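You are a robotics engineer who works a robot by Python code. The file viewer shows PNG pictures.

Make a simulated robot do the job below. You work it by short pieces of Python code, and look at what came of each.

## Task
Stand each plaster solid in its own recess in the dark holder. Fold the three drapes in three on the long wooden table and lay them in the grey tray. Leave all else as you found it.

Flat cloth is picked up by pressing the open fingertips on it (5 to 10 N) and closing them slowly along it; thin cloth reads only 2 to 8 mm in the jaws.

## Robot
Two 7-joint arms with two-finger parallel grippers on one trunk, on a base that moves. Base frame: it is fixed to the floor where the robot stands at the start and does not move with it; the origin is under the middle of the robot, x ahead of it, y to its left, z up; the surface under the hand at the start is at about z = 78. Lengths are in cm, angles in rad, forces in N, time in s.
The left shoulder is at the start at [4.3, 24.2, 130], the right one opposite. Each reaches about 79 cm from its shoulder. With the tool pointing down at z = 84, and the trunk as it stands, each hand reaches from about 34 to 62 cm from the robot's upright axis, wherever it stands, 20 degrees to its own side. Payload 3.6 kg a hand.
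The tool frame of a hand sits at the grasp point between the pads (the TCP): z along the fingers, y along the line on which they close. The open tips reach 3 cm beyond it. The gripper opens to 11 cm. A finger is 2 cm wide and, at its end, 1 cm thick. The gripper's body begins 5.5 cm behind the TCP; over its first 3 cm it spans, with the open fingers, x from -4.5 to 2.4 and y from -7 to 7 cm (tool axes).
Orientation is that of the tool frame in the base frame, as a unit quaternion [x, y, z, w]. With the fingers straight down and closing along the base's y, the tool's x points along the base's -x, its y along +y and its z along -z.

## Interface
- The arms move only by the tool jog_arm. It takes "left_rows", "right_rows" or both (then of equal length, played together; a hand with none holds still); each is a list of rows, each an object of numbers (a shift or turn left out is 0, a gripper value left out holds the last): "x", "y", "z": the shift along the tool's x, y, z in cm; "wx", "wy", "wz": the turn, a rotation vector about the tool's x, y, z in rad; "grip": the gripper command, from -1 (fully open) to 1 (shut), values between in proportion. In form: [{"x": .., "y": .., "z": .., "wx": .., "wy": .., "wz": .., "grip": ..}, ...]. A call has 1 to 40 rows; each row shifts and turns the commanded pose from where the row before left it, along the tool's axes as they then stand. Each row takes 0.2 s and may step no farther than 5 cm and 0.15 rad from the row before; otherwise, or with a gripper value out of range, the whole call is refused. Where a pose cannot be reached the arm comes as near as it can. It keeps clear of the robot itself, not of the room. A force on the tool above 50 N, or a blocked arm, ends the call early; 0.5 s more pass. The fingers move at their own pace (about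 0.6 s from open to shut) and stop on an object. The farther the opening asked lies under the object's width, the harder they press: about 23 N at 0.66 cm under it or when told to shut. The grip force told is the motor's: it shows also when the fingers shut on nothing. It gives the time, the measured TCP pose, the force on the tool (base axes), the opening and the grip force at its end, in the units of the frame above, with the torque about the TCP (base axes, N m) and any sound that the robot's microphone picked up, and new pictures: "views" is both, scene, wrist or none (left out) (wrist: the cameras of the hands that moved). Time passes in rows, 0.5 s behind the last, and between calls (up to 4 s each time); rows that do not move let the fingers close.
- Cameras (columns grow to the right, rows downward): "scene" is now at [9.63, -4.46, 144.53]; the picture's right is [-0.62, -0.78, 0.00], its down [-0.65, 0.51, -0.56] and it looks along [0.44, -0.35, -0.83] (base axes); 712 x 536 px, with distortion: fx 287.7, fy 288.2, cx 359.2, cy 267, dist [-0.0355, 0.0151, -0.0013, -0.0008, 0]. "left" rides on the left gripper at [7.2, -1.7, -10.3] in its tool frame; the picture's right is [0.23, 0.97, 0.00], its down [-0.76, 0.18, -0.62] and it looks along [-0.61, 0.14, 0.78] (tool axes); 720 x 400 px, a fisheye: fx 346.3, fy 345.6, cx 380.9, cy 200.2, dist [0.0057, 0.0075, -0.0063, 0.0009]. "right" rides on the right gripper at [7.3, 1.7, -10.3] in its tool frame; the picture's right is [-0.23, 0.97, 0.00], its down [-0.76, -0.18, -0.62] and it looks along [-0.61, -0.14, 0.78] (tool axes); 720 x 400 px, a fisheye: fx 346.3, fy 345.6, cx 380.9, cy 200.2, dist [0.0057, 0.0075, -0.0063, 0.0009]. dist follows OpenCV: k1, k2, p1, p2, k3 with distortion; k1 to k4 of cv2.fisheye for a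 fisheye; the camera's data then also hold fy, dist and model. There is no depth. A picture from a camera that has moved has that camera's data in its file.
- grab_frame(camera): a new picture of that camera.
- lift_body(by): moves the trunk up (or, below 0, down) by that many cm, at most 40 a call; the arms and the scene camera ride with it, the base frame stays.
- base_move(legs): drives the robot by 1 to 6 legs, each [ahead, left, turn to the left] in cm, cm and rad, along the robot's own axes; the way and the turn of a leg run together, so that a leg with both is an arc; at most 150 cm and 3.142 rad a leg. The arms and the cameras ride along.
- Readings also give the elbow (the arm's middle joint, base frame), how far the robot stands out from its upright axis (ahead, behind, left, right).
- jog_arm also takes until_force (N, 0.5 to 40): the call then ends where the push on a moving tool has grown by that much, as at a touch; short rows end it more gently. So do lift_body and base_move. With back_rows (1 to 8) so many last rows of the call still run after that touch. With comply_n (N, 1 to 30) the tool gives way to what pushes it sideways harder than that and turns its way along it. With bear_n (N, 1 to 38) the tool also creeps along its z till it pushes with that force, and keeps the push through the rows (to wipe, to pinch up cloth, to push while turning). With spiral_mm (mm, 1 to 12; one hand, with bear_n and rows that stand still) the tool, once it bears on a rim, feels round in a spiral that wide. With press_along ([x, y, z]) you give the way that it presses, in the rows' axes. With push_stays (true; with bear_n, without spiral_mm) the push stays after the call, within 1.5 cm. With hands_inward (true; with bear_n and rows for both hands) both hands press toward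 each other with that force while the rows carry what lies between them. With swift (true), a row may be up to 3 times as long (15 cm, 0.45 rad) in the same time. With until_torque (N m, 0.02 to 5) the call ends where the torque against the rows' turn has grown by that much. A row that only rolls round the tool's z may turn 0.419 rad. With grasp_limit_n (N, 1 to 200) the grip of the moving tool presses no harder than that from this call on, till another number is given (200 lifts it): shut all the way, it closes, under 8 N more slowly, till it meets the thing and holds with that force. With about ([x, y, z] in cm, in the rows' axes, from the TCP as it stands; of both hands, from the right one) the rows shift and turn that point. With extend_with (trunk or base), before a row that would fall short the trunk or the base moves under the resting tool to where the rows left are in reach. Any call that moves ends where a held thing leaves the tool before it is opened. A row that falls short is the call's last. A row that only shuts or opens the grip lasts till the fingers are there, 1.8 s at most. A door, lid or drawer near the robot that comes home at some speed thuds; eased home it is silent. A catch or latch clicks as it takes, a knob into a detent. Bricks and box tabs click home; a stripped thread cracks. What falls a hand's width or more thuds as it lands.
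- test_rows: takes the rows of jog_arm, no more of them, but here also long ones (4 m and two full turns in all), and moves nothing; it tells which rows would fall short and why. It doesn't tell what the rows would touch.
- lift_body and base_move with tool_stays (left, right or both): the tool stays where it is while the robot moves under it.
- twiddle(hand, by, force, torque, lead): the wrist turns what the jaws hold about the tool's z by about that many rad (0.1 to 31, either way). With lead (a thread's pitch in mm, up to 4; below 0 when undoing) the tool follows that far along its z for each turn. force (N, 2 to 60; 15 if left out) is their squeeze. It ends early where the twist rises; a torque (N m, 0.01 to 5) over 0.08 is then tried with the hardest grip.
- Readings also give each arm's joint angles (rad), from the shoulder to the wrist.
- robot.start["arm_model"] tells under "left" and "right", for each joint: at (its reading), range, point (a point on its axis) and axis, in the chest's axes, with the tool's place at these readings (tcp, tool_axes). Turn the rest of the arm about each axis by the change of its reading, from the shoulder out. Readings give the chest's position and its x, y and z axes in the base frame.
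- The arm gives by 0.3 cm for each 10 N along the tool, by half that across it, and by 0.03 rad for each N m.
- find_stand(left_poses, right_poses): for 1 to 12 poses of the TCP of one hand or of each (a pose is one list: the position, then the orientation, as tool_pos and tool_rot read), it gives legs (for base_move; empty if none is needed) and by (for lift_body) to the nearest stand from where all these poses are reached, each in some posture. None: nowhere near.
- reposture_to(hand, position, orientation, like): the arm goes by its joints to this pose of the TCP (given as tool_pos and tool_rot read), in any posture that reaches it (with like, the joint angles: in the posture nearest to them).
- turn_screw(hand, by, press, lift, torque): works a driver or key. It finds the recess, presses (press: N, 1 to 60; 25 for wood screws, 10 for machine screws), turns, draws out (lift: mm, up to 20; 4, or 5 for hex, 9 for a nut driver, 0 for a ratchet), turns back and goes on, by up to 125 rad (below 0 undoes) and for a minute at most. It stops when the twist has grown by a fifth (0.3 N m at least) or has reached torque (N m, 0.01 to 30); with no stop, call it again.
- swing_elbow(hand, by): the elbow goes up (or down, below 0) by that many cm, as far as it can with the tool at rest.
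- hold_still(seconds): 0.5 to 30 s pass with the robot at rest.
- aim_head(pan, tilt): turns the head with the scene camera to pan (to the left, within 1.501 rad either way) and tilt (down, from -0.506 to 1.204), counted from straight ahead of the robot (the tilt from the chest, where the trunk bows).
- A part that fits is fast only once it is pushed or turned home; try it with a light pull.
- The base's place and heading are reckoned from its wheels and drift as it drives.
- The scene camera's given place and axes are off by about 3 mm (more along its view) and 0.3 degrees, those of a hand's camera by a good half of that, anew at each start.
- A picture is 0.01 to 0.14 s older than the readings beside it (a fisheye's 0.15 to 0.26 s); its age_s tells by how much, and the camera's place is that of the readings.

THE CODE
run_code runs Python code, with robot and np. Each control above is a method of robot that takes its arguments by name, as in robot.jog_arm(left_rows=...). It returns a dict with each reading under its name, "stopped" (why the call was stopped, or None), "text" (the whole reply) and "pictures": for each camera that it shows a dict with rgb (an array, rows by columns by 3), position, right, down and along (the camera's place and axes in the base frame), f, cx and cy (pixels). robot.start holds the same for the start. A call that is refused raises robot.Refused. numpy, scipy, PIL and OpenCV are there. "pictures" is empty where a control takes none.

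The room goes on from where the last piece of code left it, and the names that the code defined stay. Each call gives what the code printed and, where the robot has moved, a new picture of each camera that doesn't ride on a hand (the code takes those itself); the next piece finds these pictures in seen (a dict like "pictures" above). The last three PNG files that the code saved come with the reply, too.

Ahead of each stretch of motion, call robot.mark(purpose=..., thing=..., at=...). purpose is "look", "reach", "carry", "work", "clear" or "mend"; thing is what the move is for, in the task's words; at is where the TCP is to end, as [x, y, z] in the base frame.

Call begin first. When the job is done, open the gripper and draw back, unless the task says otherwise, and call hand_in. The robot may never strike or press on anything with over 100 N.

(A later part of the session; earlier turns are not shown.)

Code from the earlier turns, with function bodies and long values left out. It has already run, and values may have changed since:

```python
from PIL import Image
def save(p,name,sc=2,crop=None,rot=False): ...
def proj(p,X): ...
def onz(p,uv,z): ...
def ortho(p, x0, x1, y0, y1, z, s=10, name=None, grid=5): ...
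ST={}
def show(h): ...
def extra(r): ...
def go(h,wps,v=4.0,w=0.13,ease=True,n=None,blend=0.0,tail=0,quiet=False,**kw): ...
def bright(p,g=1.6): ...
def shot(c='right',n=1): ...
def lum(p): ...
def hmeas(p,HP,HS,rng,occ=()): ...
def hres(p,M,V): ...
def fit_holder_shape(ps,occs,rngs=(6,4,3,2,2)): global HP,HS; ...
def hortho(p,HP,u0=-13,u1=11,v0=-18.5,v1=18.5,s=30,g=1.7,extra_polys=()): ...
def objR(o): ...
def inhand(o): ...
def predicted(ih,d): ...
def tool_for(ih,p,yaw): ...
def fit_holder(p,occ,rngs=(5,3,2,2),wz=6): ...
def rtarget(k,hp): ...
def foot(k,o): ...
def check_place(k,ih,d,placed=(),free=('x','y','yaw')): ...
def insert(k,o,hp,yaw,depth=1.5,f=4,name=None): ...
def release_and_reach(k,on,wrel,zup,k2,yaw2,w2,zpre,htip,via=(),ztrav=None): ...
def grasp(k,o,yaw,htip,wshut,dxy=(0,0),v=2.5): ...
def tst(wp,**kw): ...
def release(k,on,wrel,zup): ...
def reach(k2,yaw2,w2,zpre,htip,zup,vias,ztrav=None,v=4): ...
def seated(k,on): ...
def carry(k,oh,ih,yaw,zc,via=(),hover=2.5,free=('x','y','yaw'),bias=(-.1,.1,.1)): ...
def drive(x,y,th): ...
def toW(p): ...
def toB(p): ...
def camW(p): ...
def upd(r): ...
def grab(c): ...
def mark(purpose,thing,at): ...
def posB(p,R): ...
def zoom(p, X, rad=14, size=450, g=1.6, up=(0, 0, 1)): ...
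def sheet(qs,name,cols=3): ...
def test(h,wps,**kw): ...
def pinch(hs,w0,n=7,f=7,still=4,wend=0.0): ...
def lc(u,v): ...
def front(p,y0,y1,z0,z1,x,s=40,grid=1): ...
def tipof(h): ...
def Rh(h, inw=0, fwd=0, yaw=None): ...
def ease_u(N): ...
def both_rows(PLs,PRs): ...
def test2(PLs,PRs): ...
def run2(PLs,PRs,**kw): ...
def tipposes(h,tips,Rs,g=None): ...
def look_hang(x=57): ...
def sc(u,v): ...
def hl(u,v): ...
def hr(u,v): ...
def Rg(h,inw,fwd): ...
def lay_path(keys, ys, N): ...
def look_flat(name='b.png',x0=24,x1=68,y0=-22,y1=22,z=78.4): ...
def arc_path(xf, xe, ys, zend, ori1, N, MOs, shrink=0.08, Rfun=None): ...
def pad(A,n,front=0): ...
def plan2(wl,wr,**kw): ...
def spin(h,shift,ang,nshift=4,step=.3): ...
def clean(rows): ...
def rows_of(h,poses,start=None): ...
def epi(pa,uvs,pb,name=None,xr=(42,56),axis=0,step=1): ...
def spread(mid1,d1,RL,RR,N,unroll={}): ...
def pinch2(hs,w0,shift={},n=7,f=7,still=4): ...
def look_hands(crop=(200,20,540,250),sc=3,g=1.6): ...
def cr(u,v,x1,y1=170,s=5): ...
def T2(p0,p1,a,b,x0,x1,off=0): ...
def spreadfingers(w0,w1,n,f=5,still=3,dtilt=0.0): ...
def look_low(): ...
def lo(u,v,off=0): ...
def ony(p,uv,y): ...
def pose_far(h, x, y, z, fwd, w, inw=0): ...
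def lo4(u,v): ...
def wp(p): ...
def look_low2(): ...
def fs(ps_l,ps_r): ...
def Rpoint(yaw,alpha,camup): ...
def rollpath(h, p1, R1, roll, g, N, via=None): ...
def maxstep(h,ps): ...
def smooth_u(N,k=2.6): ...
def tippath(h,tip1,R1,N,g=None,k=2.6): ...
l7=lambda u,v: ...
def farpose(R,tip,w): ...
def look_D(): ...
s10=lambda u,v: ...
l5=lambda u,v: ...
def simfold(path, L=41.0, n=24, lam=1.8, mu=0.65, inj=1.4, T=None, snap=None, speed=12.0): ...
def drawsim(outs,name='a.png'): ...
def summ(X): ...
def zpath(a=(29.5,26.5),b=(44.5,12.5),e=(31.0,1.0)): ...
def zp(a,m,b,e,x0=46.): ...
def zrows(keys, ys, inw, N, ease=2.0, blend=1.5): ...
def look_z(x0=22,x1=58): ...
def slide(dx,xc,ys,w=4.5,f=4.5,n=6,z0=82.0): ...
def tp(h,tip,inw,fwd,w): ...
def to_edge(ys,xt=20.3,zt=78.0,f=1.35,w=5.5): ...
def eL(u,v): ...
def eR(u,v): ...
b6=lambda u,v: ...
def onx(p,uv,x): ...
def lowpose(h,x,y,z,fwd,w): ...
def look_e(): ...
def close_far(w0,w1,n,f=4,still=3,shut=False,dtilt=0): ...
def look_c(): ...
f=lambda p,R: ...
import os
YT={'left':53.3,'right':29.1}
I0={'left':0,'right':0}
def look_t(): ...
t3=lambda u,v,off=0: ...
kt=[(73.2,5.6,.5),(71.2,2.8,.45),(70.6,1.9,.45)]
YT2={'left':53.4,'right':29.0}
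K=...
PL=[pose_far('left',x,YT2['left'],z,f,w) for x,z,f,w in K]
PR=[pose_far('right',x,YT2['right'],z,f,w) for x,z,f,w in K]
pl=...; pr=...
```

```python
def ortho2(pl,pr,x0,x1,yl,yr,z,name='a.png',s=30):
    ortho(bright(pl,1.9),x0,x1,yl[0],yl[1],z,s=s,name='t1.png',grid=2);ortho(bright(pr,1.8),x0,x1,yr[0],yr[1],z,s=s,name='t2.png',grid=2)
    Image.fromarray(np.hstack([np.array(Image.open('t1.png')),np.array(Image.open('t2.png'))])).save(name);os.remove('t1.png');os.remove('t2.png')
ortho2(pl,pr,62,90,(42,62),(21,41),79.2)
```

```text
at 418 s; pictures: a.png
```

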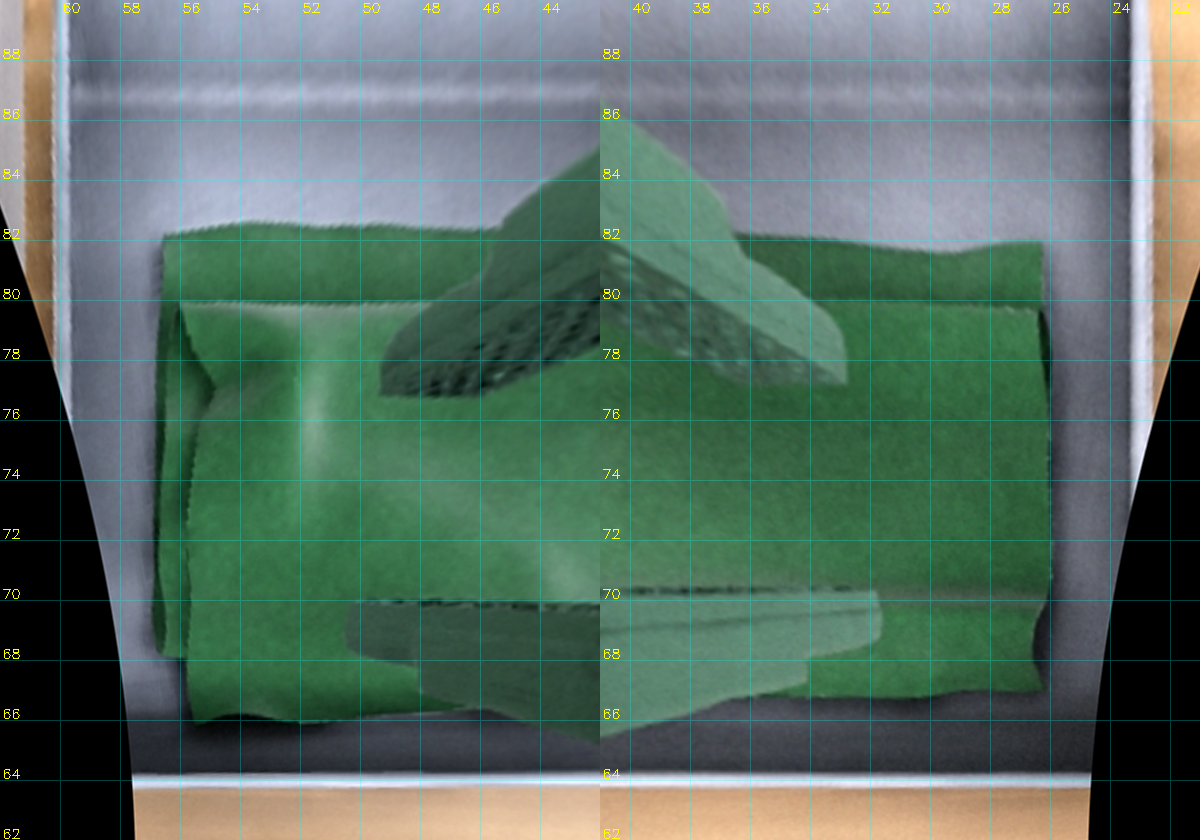

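```python
YB={'left':49.3,'right':33.5}
W={h:[tp(h,[75.8,YB[h],82.5],.12,.5,0),tp(h,[76.2,YB[h],80.6],.12,.5,0)] for h in YB}
PL,PR=plan2(W['left'],W['right'],v=2.4,blend=.5)
if test2(PL,PR):
    mark('mend','green drape',PL[-1][0]);run2(PL,PR)
    for h in YB:
        go(h,[tp(h,[76.2,YB[h],78.9],.12,.5,0)],v=.3,ease=False,until_force=1.5);print(tipof(h))
    S,pl,pr=look_t()
```

```text
7 rows: every row is in reach
t 419.5 stop None left pos [74.79, 49.7, 83.17] rot [0.6959, 0.6728, 0.1351, 0.2117] F [0.36, -0.46, -0.7] T [0.06, 0.02, 0.03] w 0.0 gf 18.2 q [1.447, 0.091, -1.395, 0.719, 1.339, -1.131, -0.595] elb [40.99, 66.03, 104.81] chest [9.25, 41.82, 114.3]
t 419.5 stop None right pos [74.74, 33.14, 83.21] rot [-0.694, 0.6731, -0.1362, 0.2162] F [-0.95, -0.43, -0.6] T [0.06, -0.15, 0.01] w 0.0 gf 18.0 q [1.429, 0.14, -1.367, 0.782, 1.306, -1.143, -0.569] elb [41.03, 16.33, 104.29] chest [9.25, 41.82, 114.3]
  >> left joints allow a turn about the tool's z of: [2.443, -3.665]
  >> right joints allow a turn about the tool's z of: [3.665, -2.443]
t 421.2 stop stopped in row 6 (left hand): the force on the tool changed by as much as was asked; the commanded pose now lies on the row's line, as far along as the tool got left pos [74.76, 49.63, 82.13] rot [0.6945, 0.6723, 0.1354, 0.2176] F [0.34, -0.26, 0.0] T [0.02, 0.0, 0.01] w 0.0 gf 18.2 q [1.428, 0.084, -1.395, 0.7, 1.318, -1.091, -0.611] elb [40.81, 65.91, 104.18] chest [9.22, 41.8, 114.3]
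  >> left joints allow a turn about the tool's z of: [2.269, -3.665]
  >> stopped in row 6 (left hand): the force on the tool changed by as much as was asked; the commanded pose now lies on the row's line, as far along as the tool got
[76.202 49.269 79.524]
t 423.1 stop stopped in row 6 (right hand): the force on the tool changed by as much as was asked; the commanded pose now lies on the row's line, as far along as the tool got right pos [74.77, 33.18, 81.89] rot [-0.6939, 0.673, -0.1372, 0.2163] F [-0.84, -0.51, 0.1] T [0.05, -0.15, 0.01] w 0.0 gf 18.2 q [1.412, 0.12, -1.367, 0.74, 1.288, -1.108, -0.595] elb [40.86, 16.9, 103.81] chest [9.22, 41.81, 114.3]
  >> right joints allow a turn about the tool's z of: [3.665, -2.269]
  >> stopped in row 6 (right hand): the force on the tool changed by as much as was asked; the commanded pose now lies on the row's line, as far along as the tool got
[76.215 33.527 79.284]
at 423 s; pictures: scene, c.png, b.png
```

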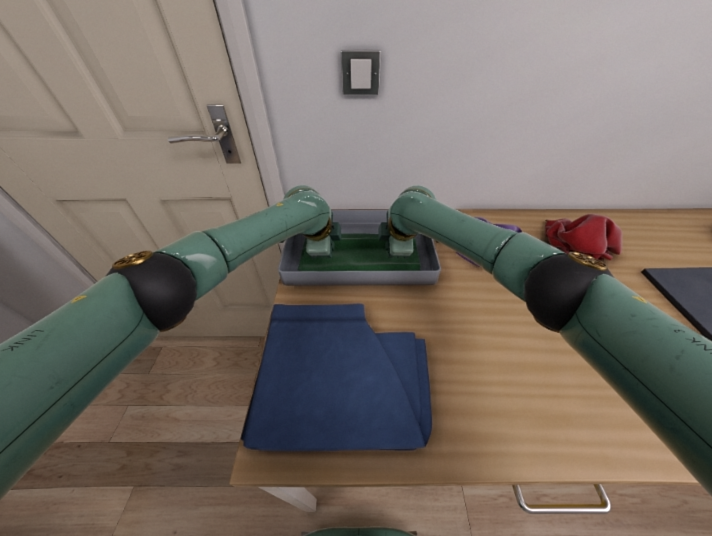

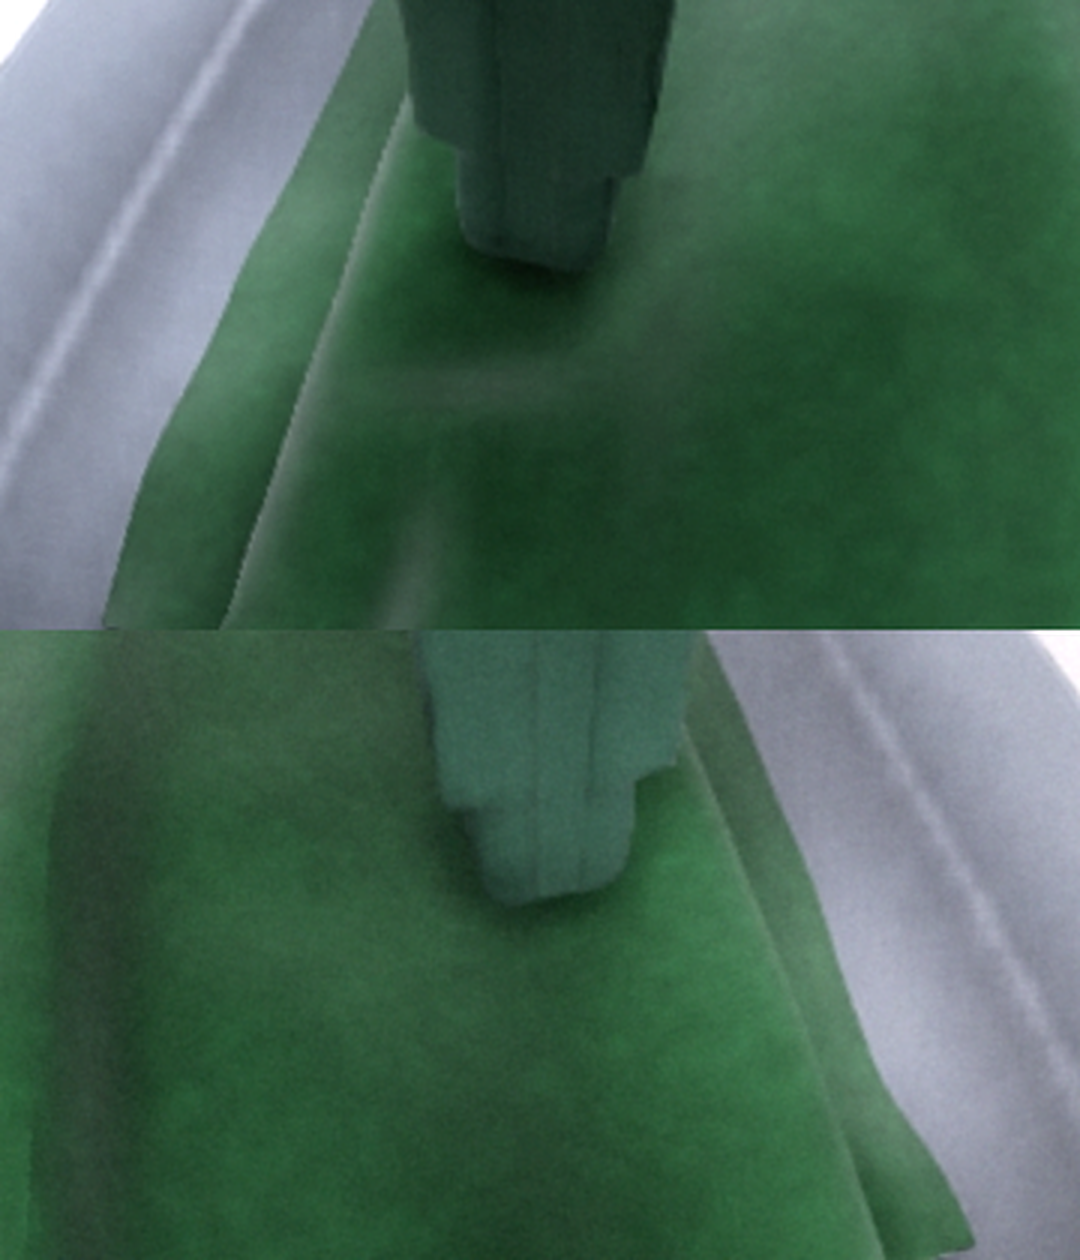

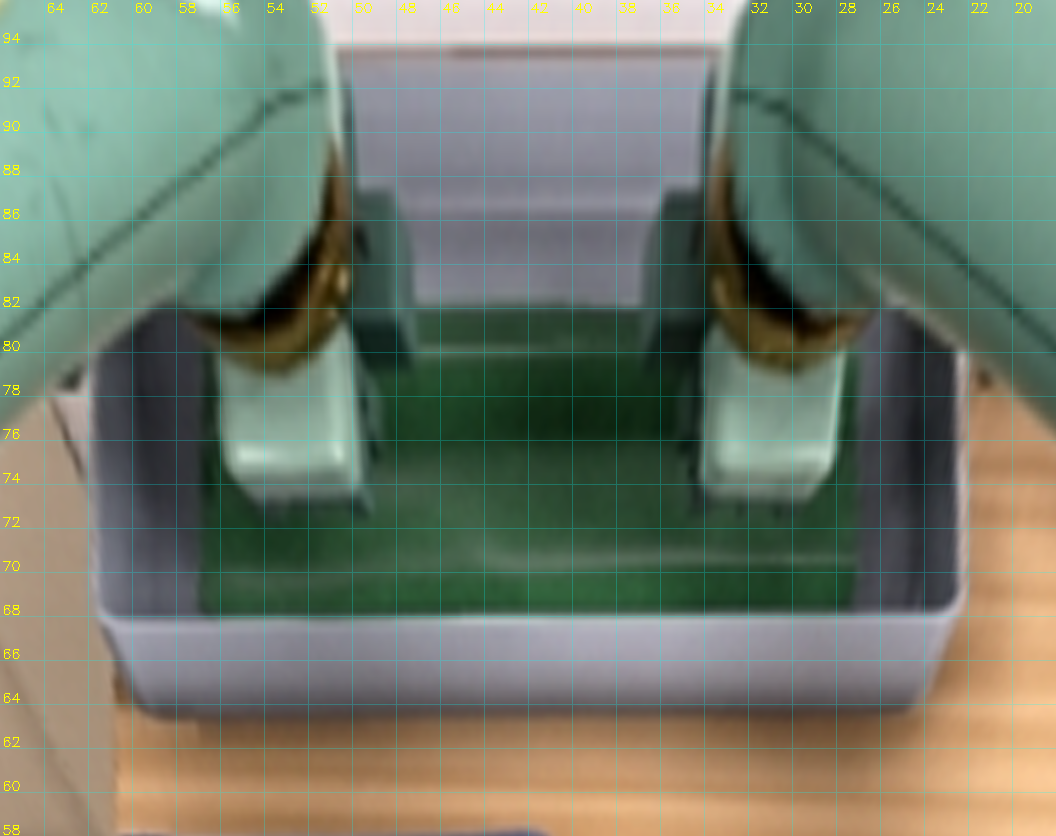

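```python
S,pl,pr=look_t();ortho2(pl,pr,62,88,(41,60),(23,42),79.3)
for h in('left','right'): show(h);print(tipof(h))
```

```text
t 423.1 stop stopped in row 6 (right hand): the force on the tool changed by as much as was asked; the commanded pose now lies on the row's line, as far along as the tool got left pos [74.76, 49.63, 82.12] rot [0.6946, 0.6724, 0.1344, 0.2177] F [0.32, -0.16, -0.1] T [0.01, -0.03, 0.0] w 0.0 gf 17.8 q [1.428, 0.084, -1.395, 0.7, 1.318, -1.091, -0.611] elb [40.81, 65.91, 104.18] chest [9.22, 41.81, 114.3]
[76.198 49.265 79.513]
t 423.1 stop stopped in row 6 (right hand): the force on the tool changed by as much as was asked; the commanded pose now lies on the row's line, as far along as the tool got right pos [74.77, 33.18, 81.89] rot [-0.6939, 0.673, -0.1372, 0.2163] F [-0.84, -0.51, 0.1] T [0.05, -0.15, 0.01] w 0.0 gf 18.2 q [1.412, 0.12, -1.367, 0.74, 1.288, -1.108, -0.595] elb [40.86, 16.9, 103.81] chest [9.22, 41.81, 114.3]
[76.215 33.527 79.284]
at 423 s; pictures: c.png, b.png, a.png
```

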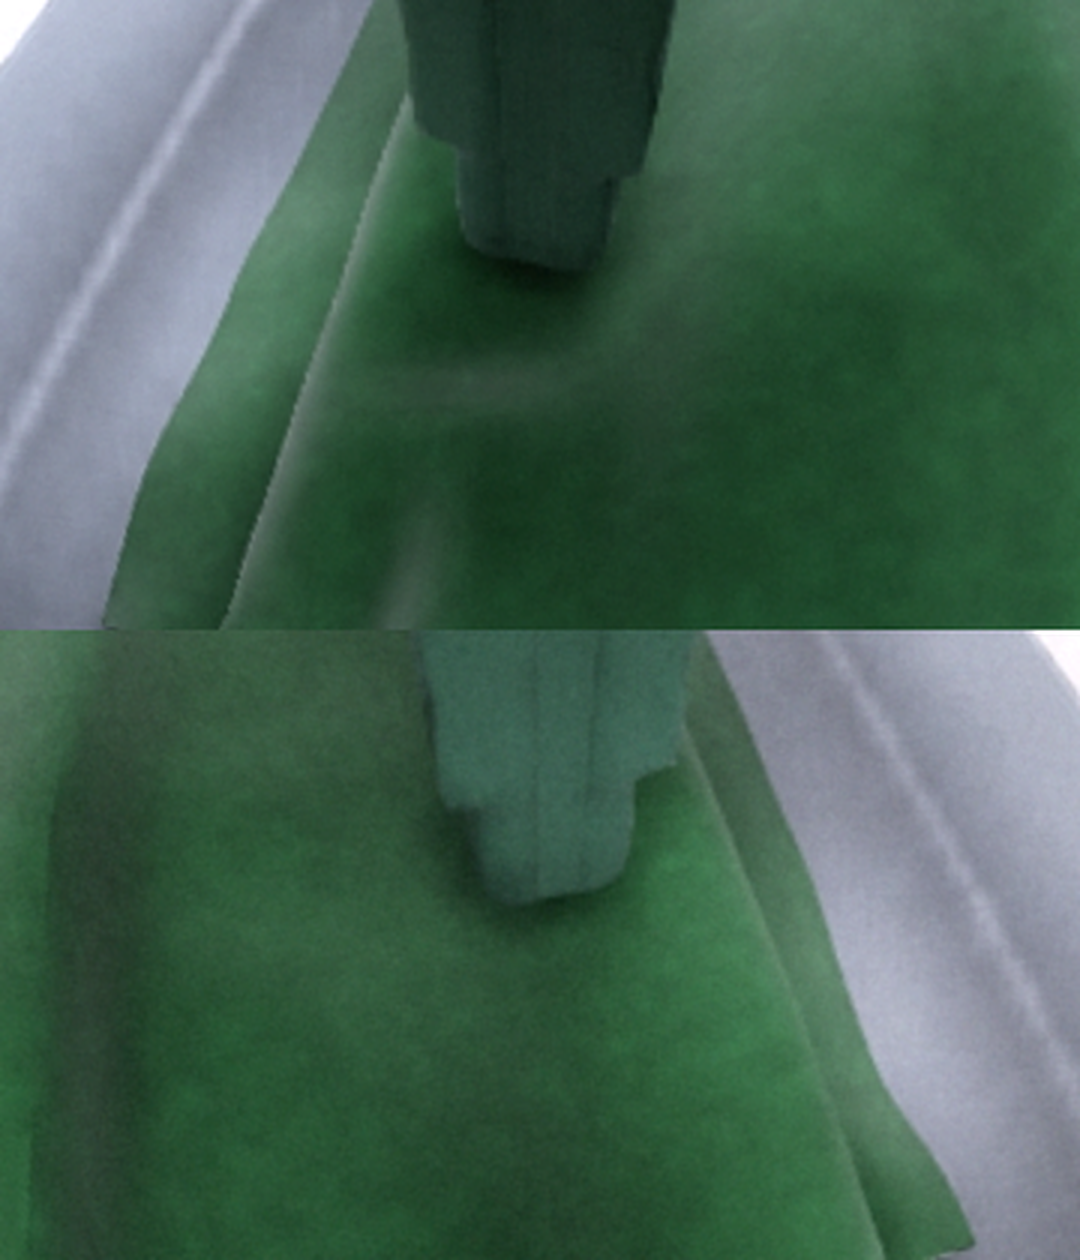

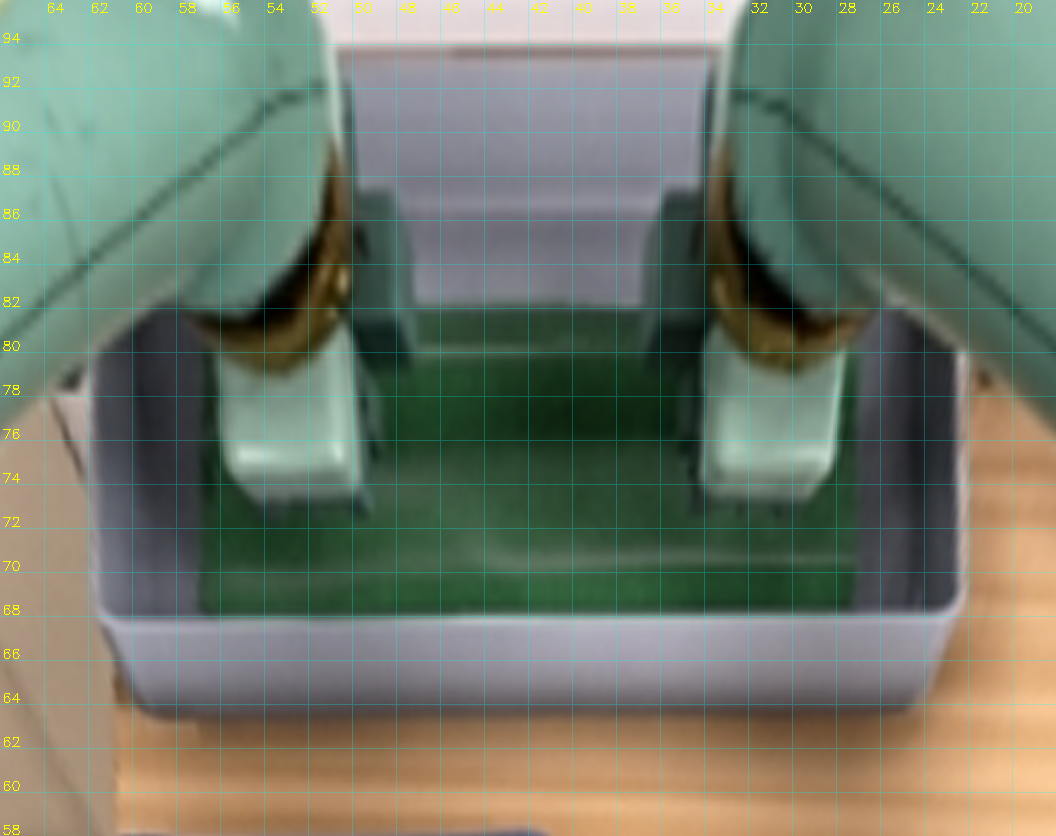

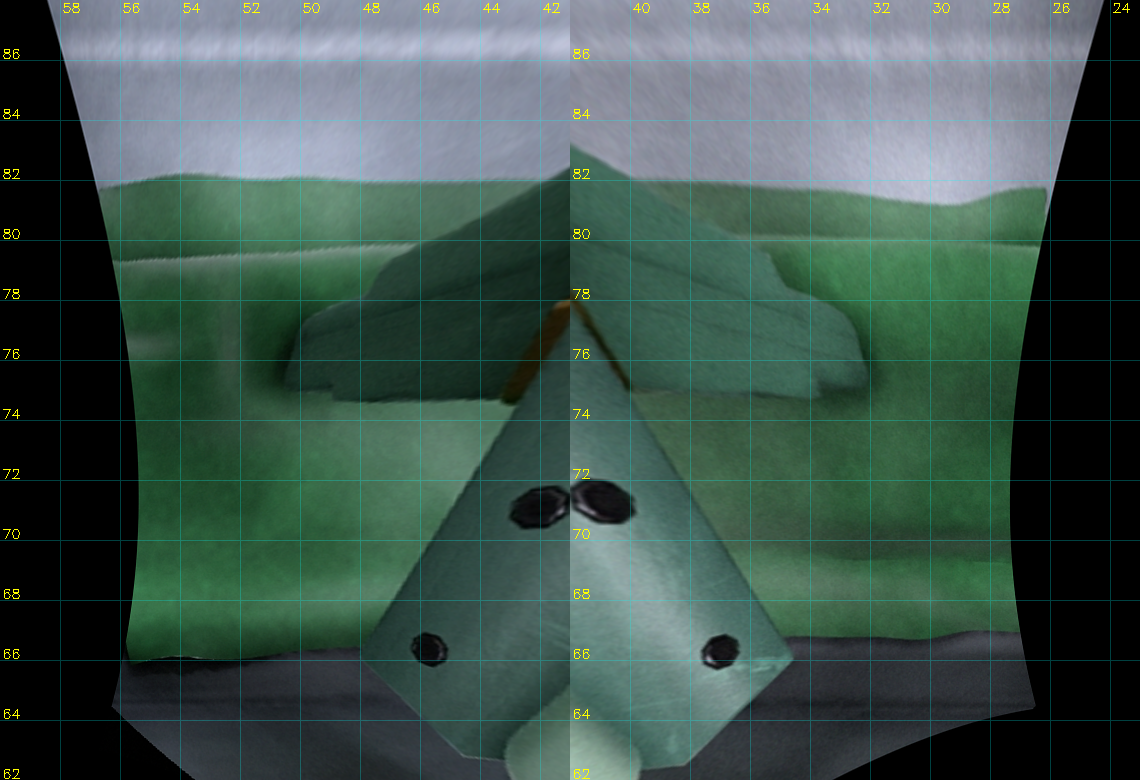

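```python
P={}
for h,dz in(('left',.08),('right',.2)):
    t=tipof(h);tips=[t+[0.1,0,dz]]+[t+[0.1+2.5*u,0,dz+.05*u] for u in smooth_u(6,2)]
    Rs=[Rh(h,.12,.5)]+[Rh(h,.12,.5+.07*u) for u in smooth_u(6,2)]
    P[h]=tipposes(h,tips,Rs)
if test2(P['left'],P['right']):
    mark('work','green drape',P['right'][-1][0]);run2(P['left'],P['right'])
    S,pl,pr=look_t();ortho2(pl,pr,62,88,(41,60),(23,42),79.3)
```

```text
7 rows: every row is in reach
t 424.9 stop None left pos [77.18, 49.63, 82.16] rot [0.6894, 0.6653, 0.1579, 0.2393] F [0.34, -0.26, -0.5] T [0.03, 0.01, 0.01] w 0.0 gf 17.9 q [1.442, -0.03, -1.367, 0.449, 1.304, -0.951, -0.791] elb [40.77, 62.27, 104.71] chest [9.24, 41.78, 114.31]
t 424.9 stop None right pos [77.19, 33.09, 82.04] rot [-0.6887, 0.6675, -0.1528, 0.2384] F [-0.94, -0.53, -0.5] T [0.06, -0.13, 0.02] w 0.0 gf 18.4 q [1.428, 0.019, -1.335, 0.506, 1.285, -0.974, -0.773] elb [40.95, 20.05, 104.31] chest [9.24, 41.78, 114.31]
  >> left joints allow a turn about the tool's z of: [2.269, -3.84]
  >> right joints allow a turn about the tool's z of: [3.84, -2.269]
at 425 s; pictures: scene, c.png, b.png, a.png
```

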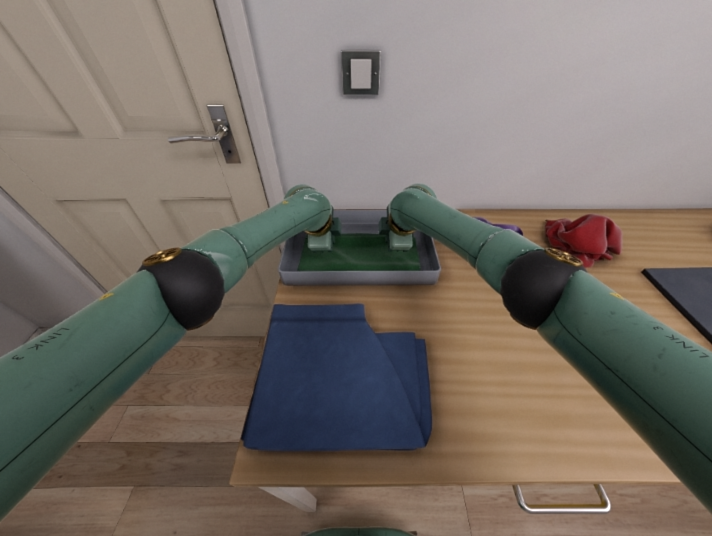

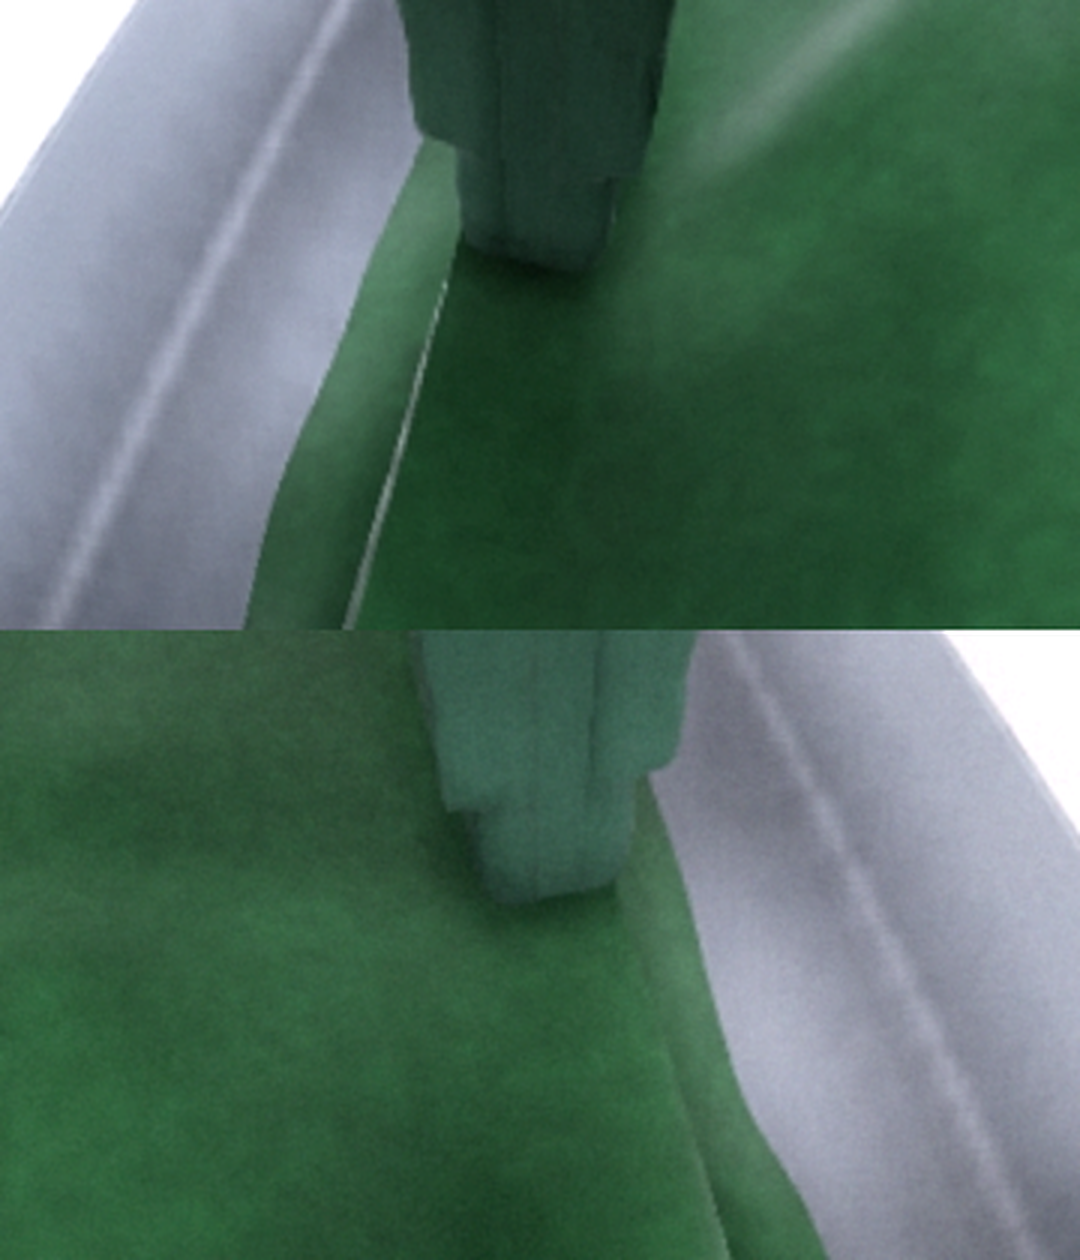

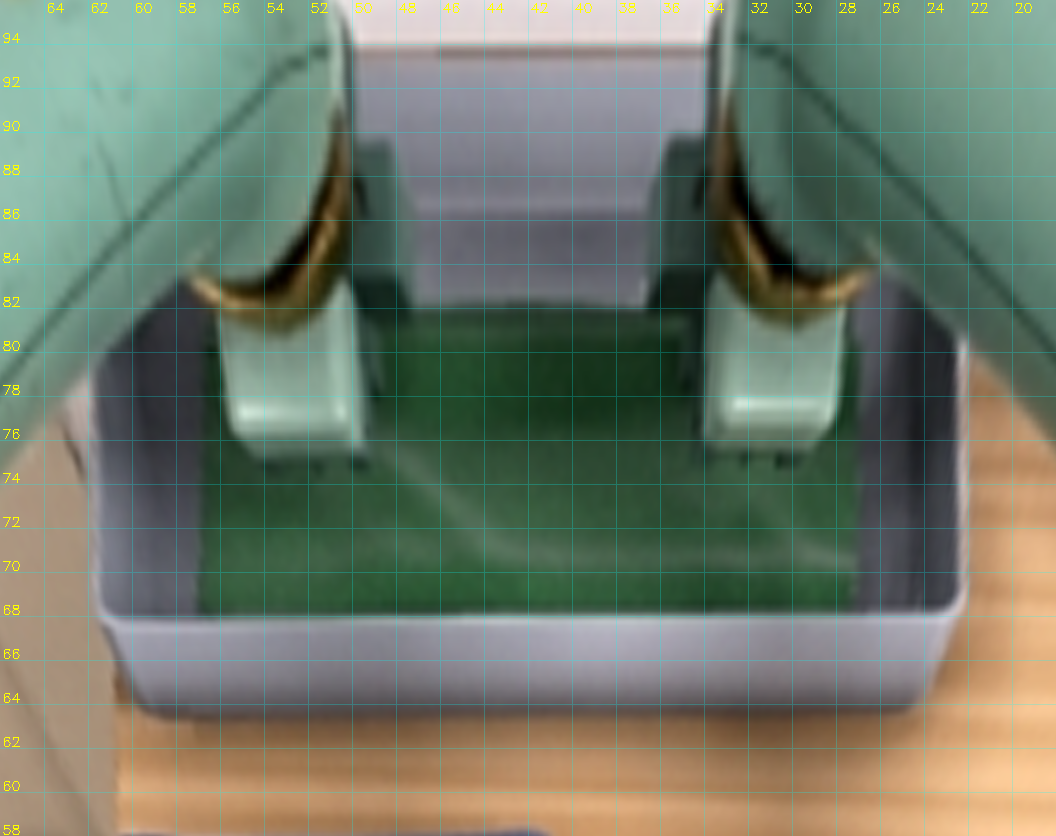

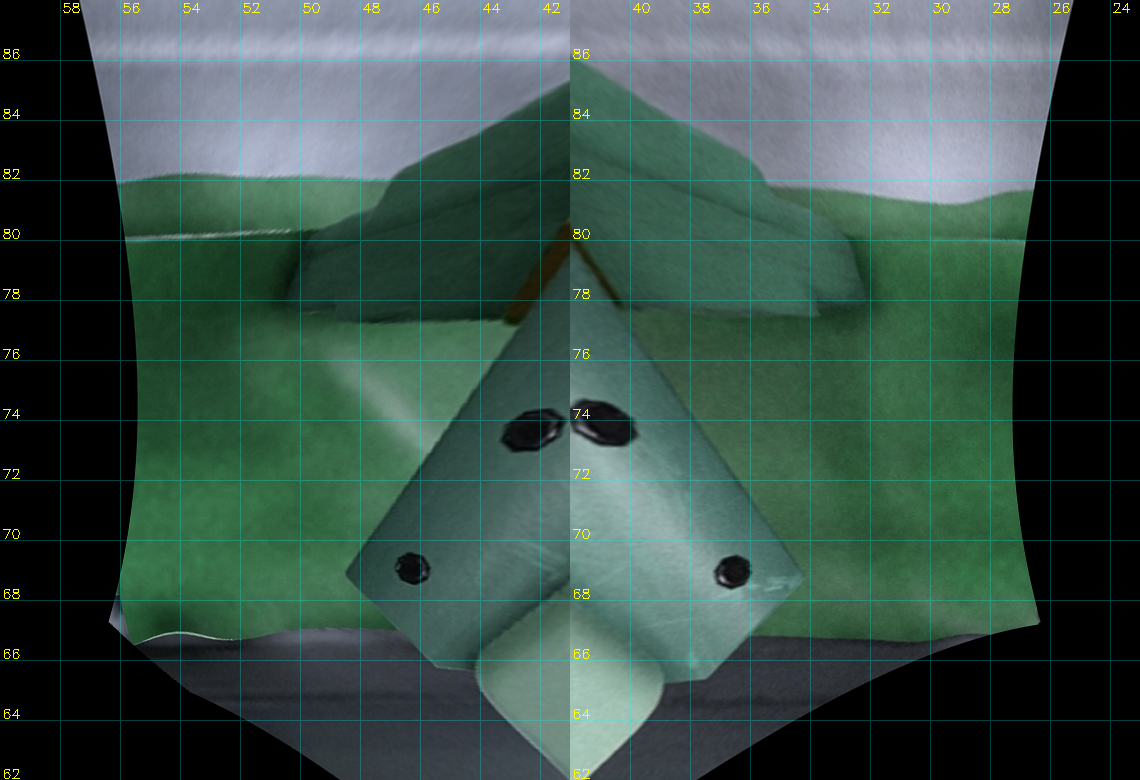

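```python
P={}
for h,dz in(('left',-.05),('right',-.2)):
    t=tipof(h);U=smooth_u(5,2)
    tips=[t+[0.1,0,dz]]+[t+[0.1+1.7*u,0,dz+.04*u] for u in U]
    Rs=[Rh(h,.12,.57)]+[Rh(h,.12,.57+.06*u) for u in U]
    e=tips[-1]
    for d,f in(([0,0,.8],.63),([-.3,0,2.8],.63),([-2,0,6],.63),([-5,0,9],.6),([-7.5,0,10.5],.55),([-8.3,0,11],.53)): tips.append(e+d);Rs.append(Rh(h,.12,f))
    P[h]=tipposes(h,tips,Rs)
if test2(P['left'],P['right']):
    mark('work','green drape',P['right'][5][0]);run2(P['left'],P['right'])
    S,pl,pr=look_t();ortho2(pl,pr,62,88,(41,60),(23,42),79.3)
```

```text
12 rows: left hand would fall short: row 5 (row 5: the arm is stretched; short by 0.6 cm and 0.017 rad; another posture of the arm reaches the last pose; with extend_with the robot looks for a place from which the rows are in reach)
at 425 s; pictures: scene
```

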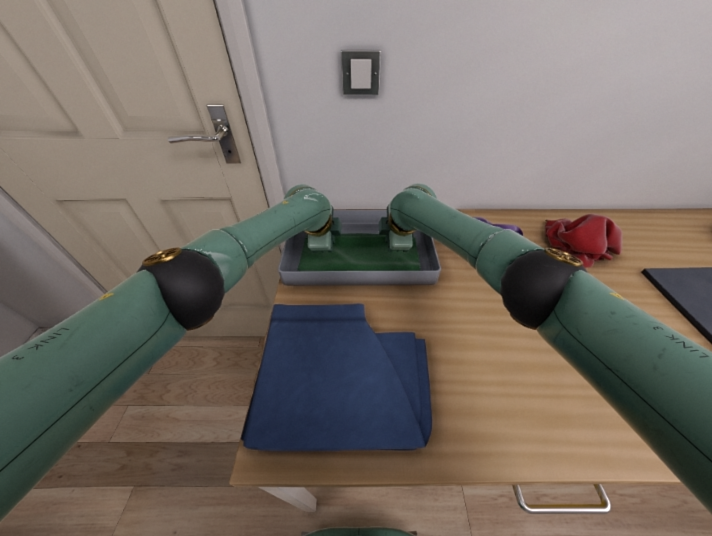

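```python
P={}
for h,dz in(('left',-.03),('right',-.18)):
    t=tipof(h);U=smooth_u(5,2)
    tips=[t+[0.1,0,dz]]+[t+[0.1+1.7*u,0,dz+.13*u] for u in U]
    Rs=[Rh(h,.12,.59)]+[Rh(h,.12,.59+.14*u) for u in U]
    e=tips[-1]
    for d,f in(([0,0,.8],.73),([-.3,0,2.8],.71),([-2,0,6],.67),([-5,0,9],.6),([-7.5,0,10.5],.55),([-8.3,0,11],.53)): tips.append(e+d);Rs.append(Rh(h,.12,f))
    P[h]=tipposes(h,tips,Rs)
if test2(P['left'],P['right']):
    mark('work','green drape',P['right'][5][0]);run2(P['left'],P['right'])
    S,pl,pr=look_t();ortho2(pl,pr,62,88,(41,60),(23,42),79.3)
```

```text
12 rows: every row is in reach
t 427.8 stop None left pos [70.82, 49.64, 93.33] rot [0.6919, 0.6704, 0.144, 0.2261] F [0.04, -0.3, -0.3] T [0.03, 0.0, 0.01] w 0.0 gf 18.3 q [1.581, 0.309, -1.407, 1.239, 1.424, -1.419, -0.229] elb [41.2, 72.83, 108.91] chest [9.25, 41.8, 114.28]
t 427.8 stop None right pos [70.73, 33.14, 92.98] rot [-0.6941, 0.6676, -0.1467, 0.2261] F [-0.77, -0.3, -0.5] T [0.04, -0.13, 0.0] w 0.0 gf 18.2 q [1.55, 0.342, -1.368, 1.271, 1.4, -1.438, -0.239] elb [41.03, 9.97, 108.1] chest [9.25, 41.8, 114.28]
  >> left joints allow a turn about the tool's z of: [2.793, -3.316]
  >> right joints allow a turn about the tool's z of: [3.316, -2.793]
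at 428 s; pictures: scene, c.png, b.png, a.png
```

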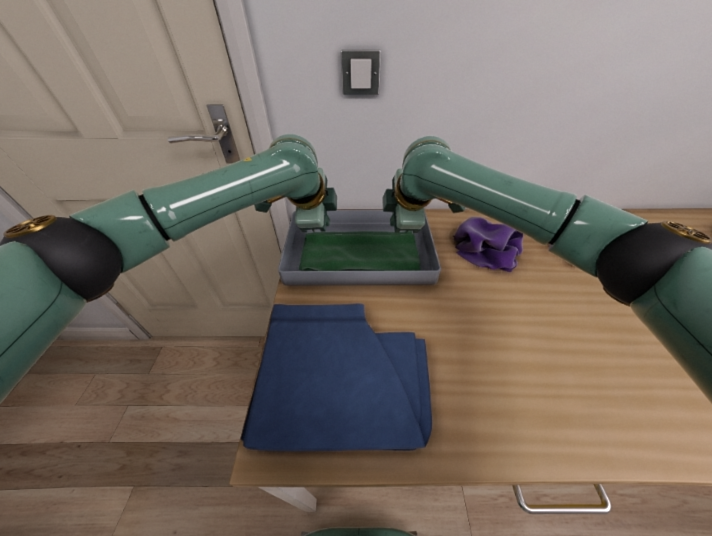

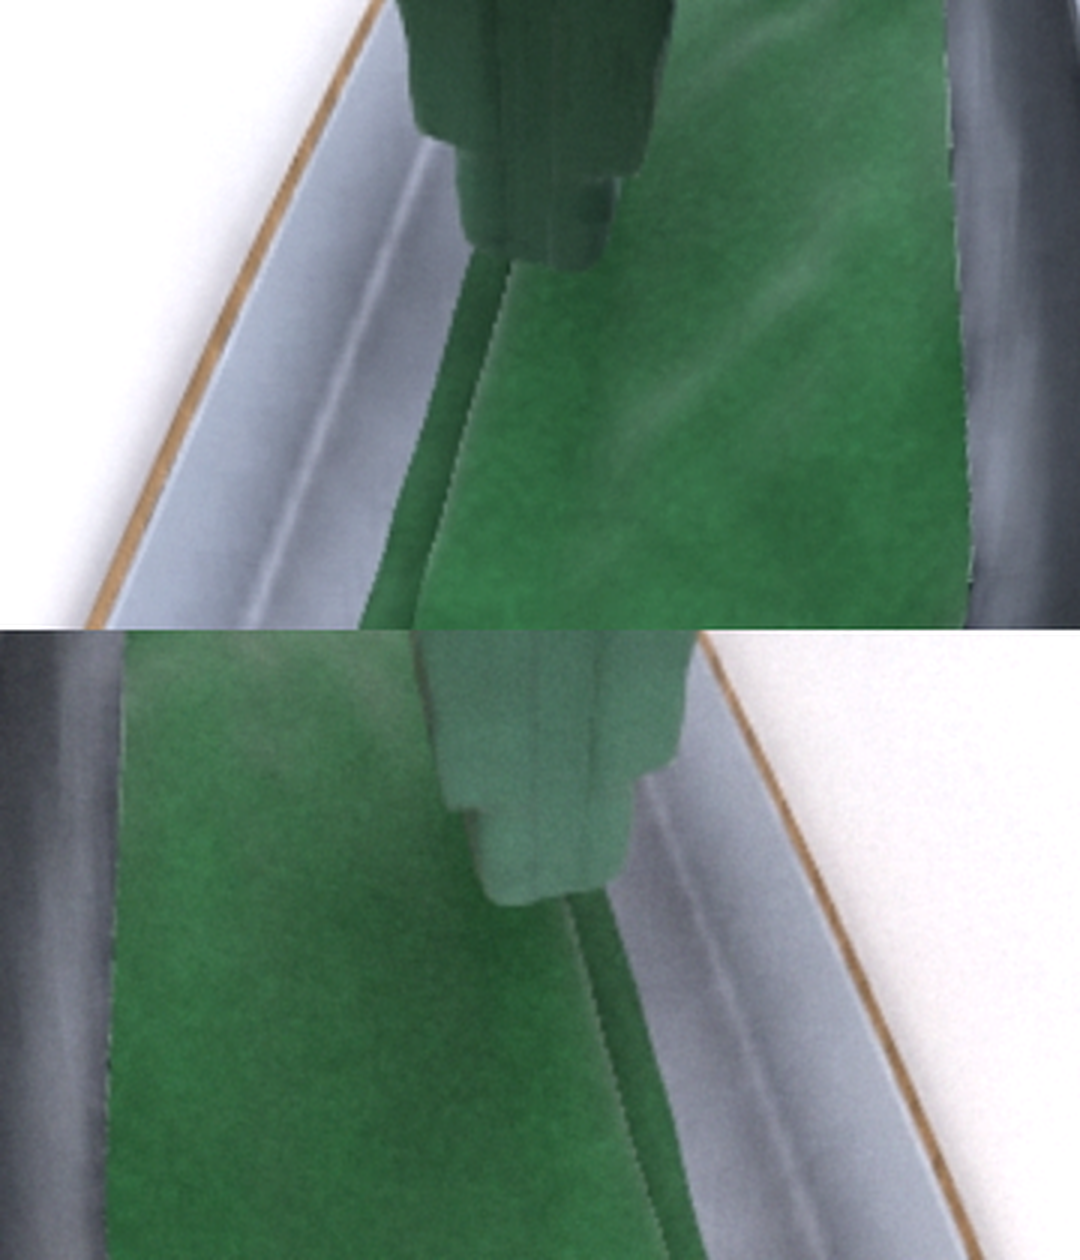

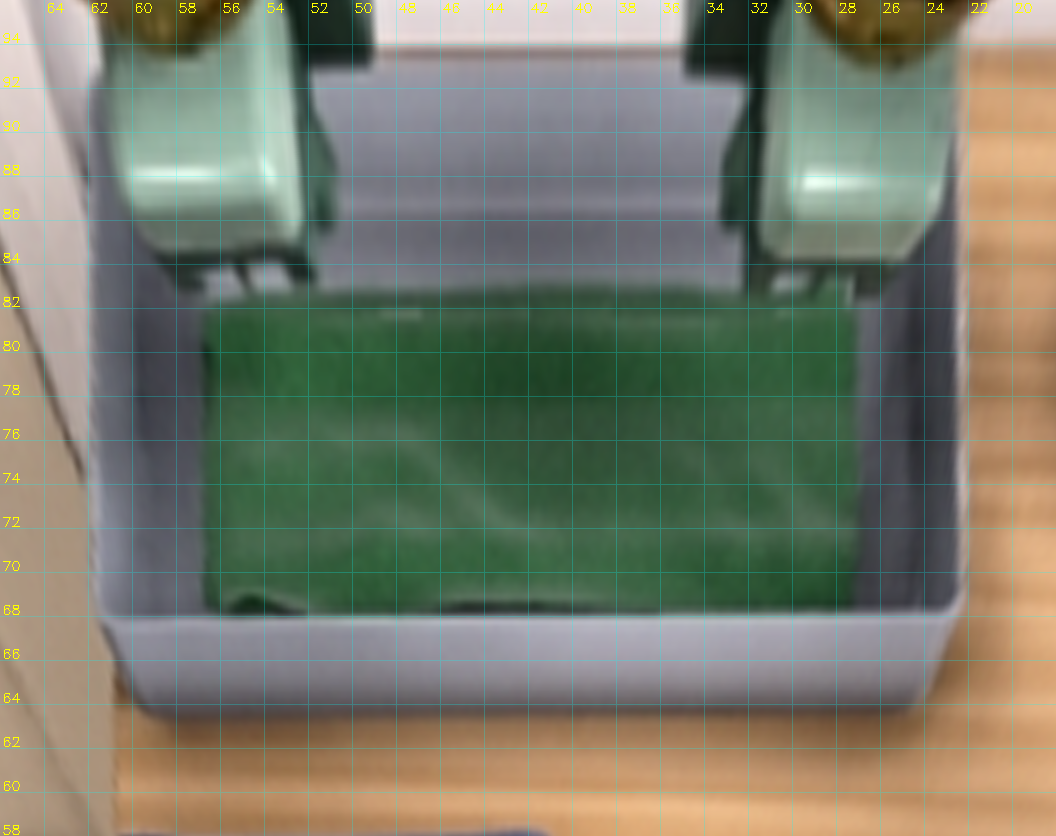

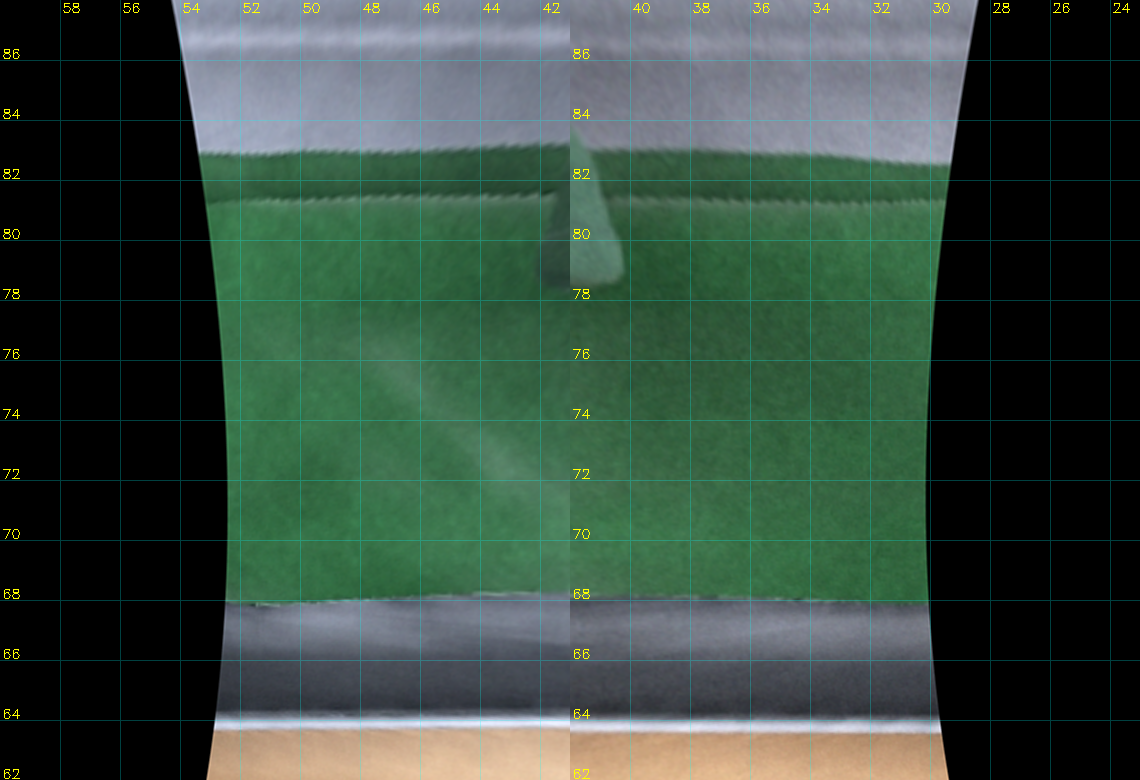

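```python
SP1=shot('scene',8)
save(bright(SP1,1.9),'a.png',12,crop=(445,205,535,280))
print(SP1['position'])
```

```text
[ 20.305  41.855 129.67 ]
at 428 s; pictures: a.png
```

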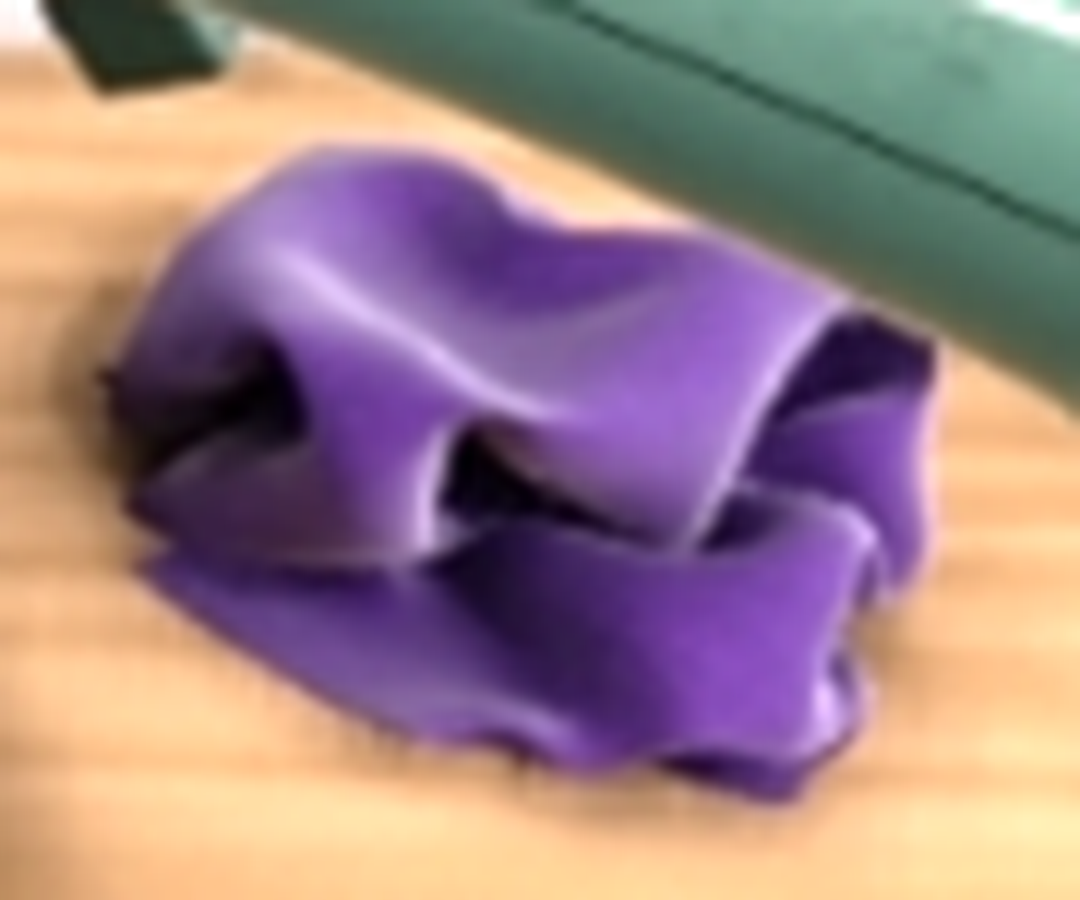

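```python
mark('reach','purple drape',[70.8,8.9,93.3])
r=upd(robot.base_move(legs=drive(2.3,1,0)));extra(r);print(ST['robot x, y, heading']);show('left');show('right')
SP2=shot('scene',8);PL2=shot('left',4);PR2=shot('right',4)
c=proj(SP2,[79,8,81])[0].astype(int);print(c)
save(bright(SP2,1.9),'a.png',10,crop=(c[0]-55,c[1]-45,c[0]+55,c[1]+45))
Image.fromarray(np.vstack([bright(PL2,1.6)['rgb'][::-1,::-1],bright(PR2,1.6)['rgb'][::-1,::-1]])).resize((1440,1600),Image.LANCZOS).save('c.png')
```

```text
[2.06, 1.24, 0.0]
t 430.5 stop None left pos [70.65, 9.09, 93.33] rot [0.6929, 0.6694, 0.144, 0.2261] F [-0.17, -0.22, -0.1] T [0.04, -0.01, 0.02] w 0.0 gf 17.9 q [1.581, 0.309, -1.407, 1.239, 1.424, -1.419, -0.229] elb [41.17, 32.37, 108.89] chest [9.06, 1.53, 114.27]
t 430.5 stop None right pos [70.49, -7.5, 92.98] rot [-0.6928, 0.6693, -0.1477, 0.224] F [-0.77, -0.3, -0.6] T [0.03, -0.14, 0.0] w 0.0 gf 18.1 q [1.55, 0.34, -1.368, 1.269, 1.401, -1.438, -0.239] elb [40.7, -30.51, 108.11] chest [9.06, 1.53, 114.27]
[334 235]
at 430 s; pictures: scene, a.png, c.png
```

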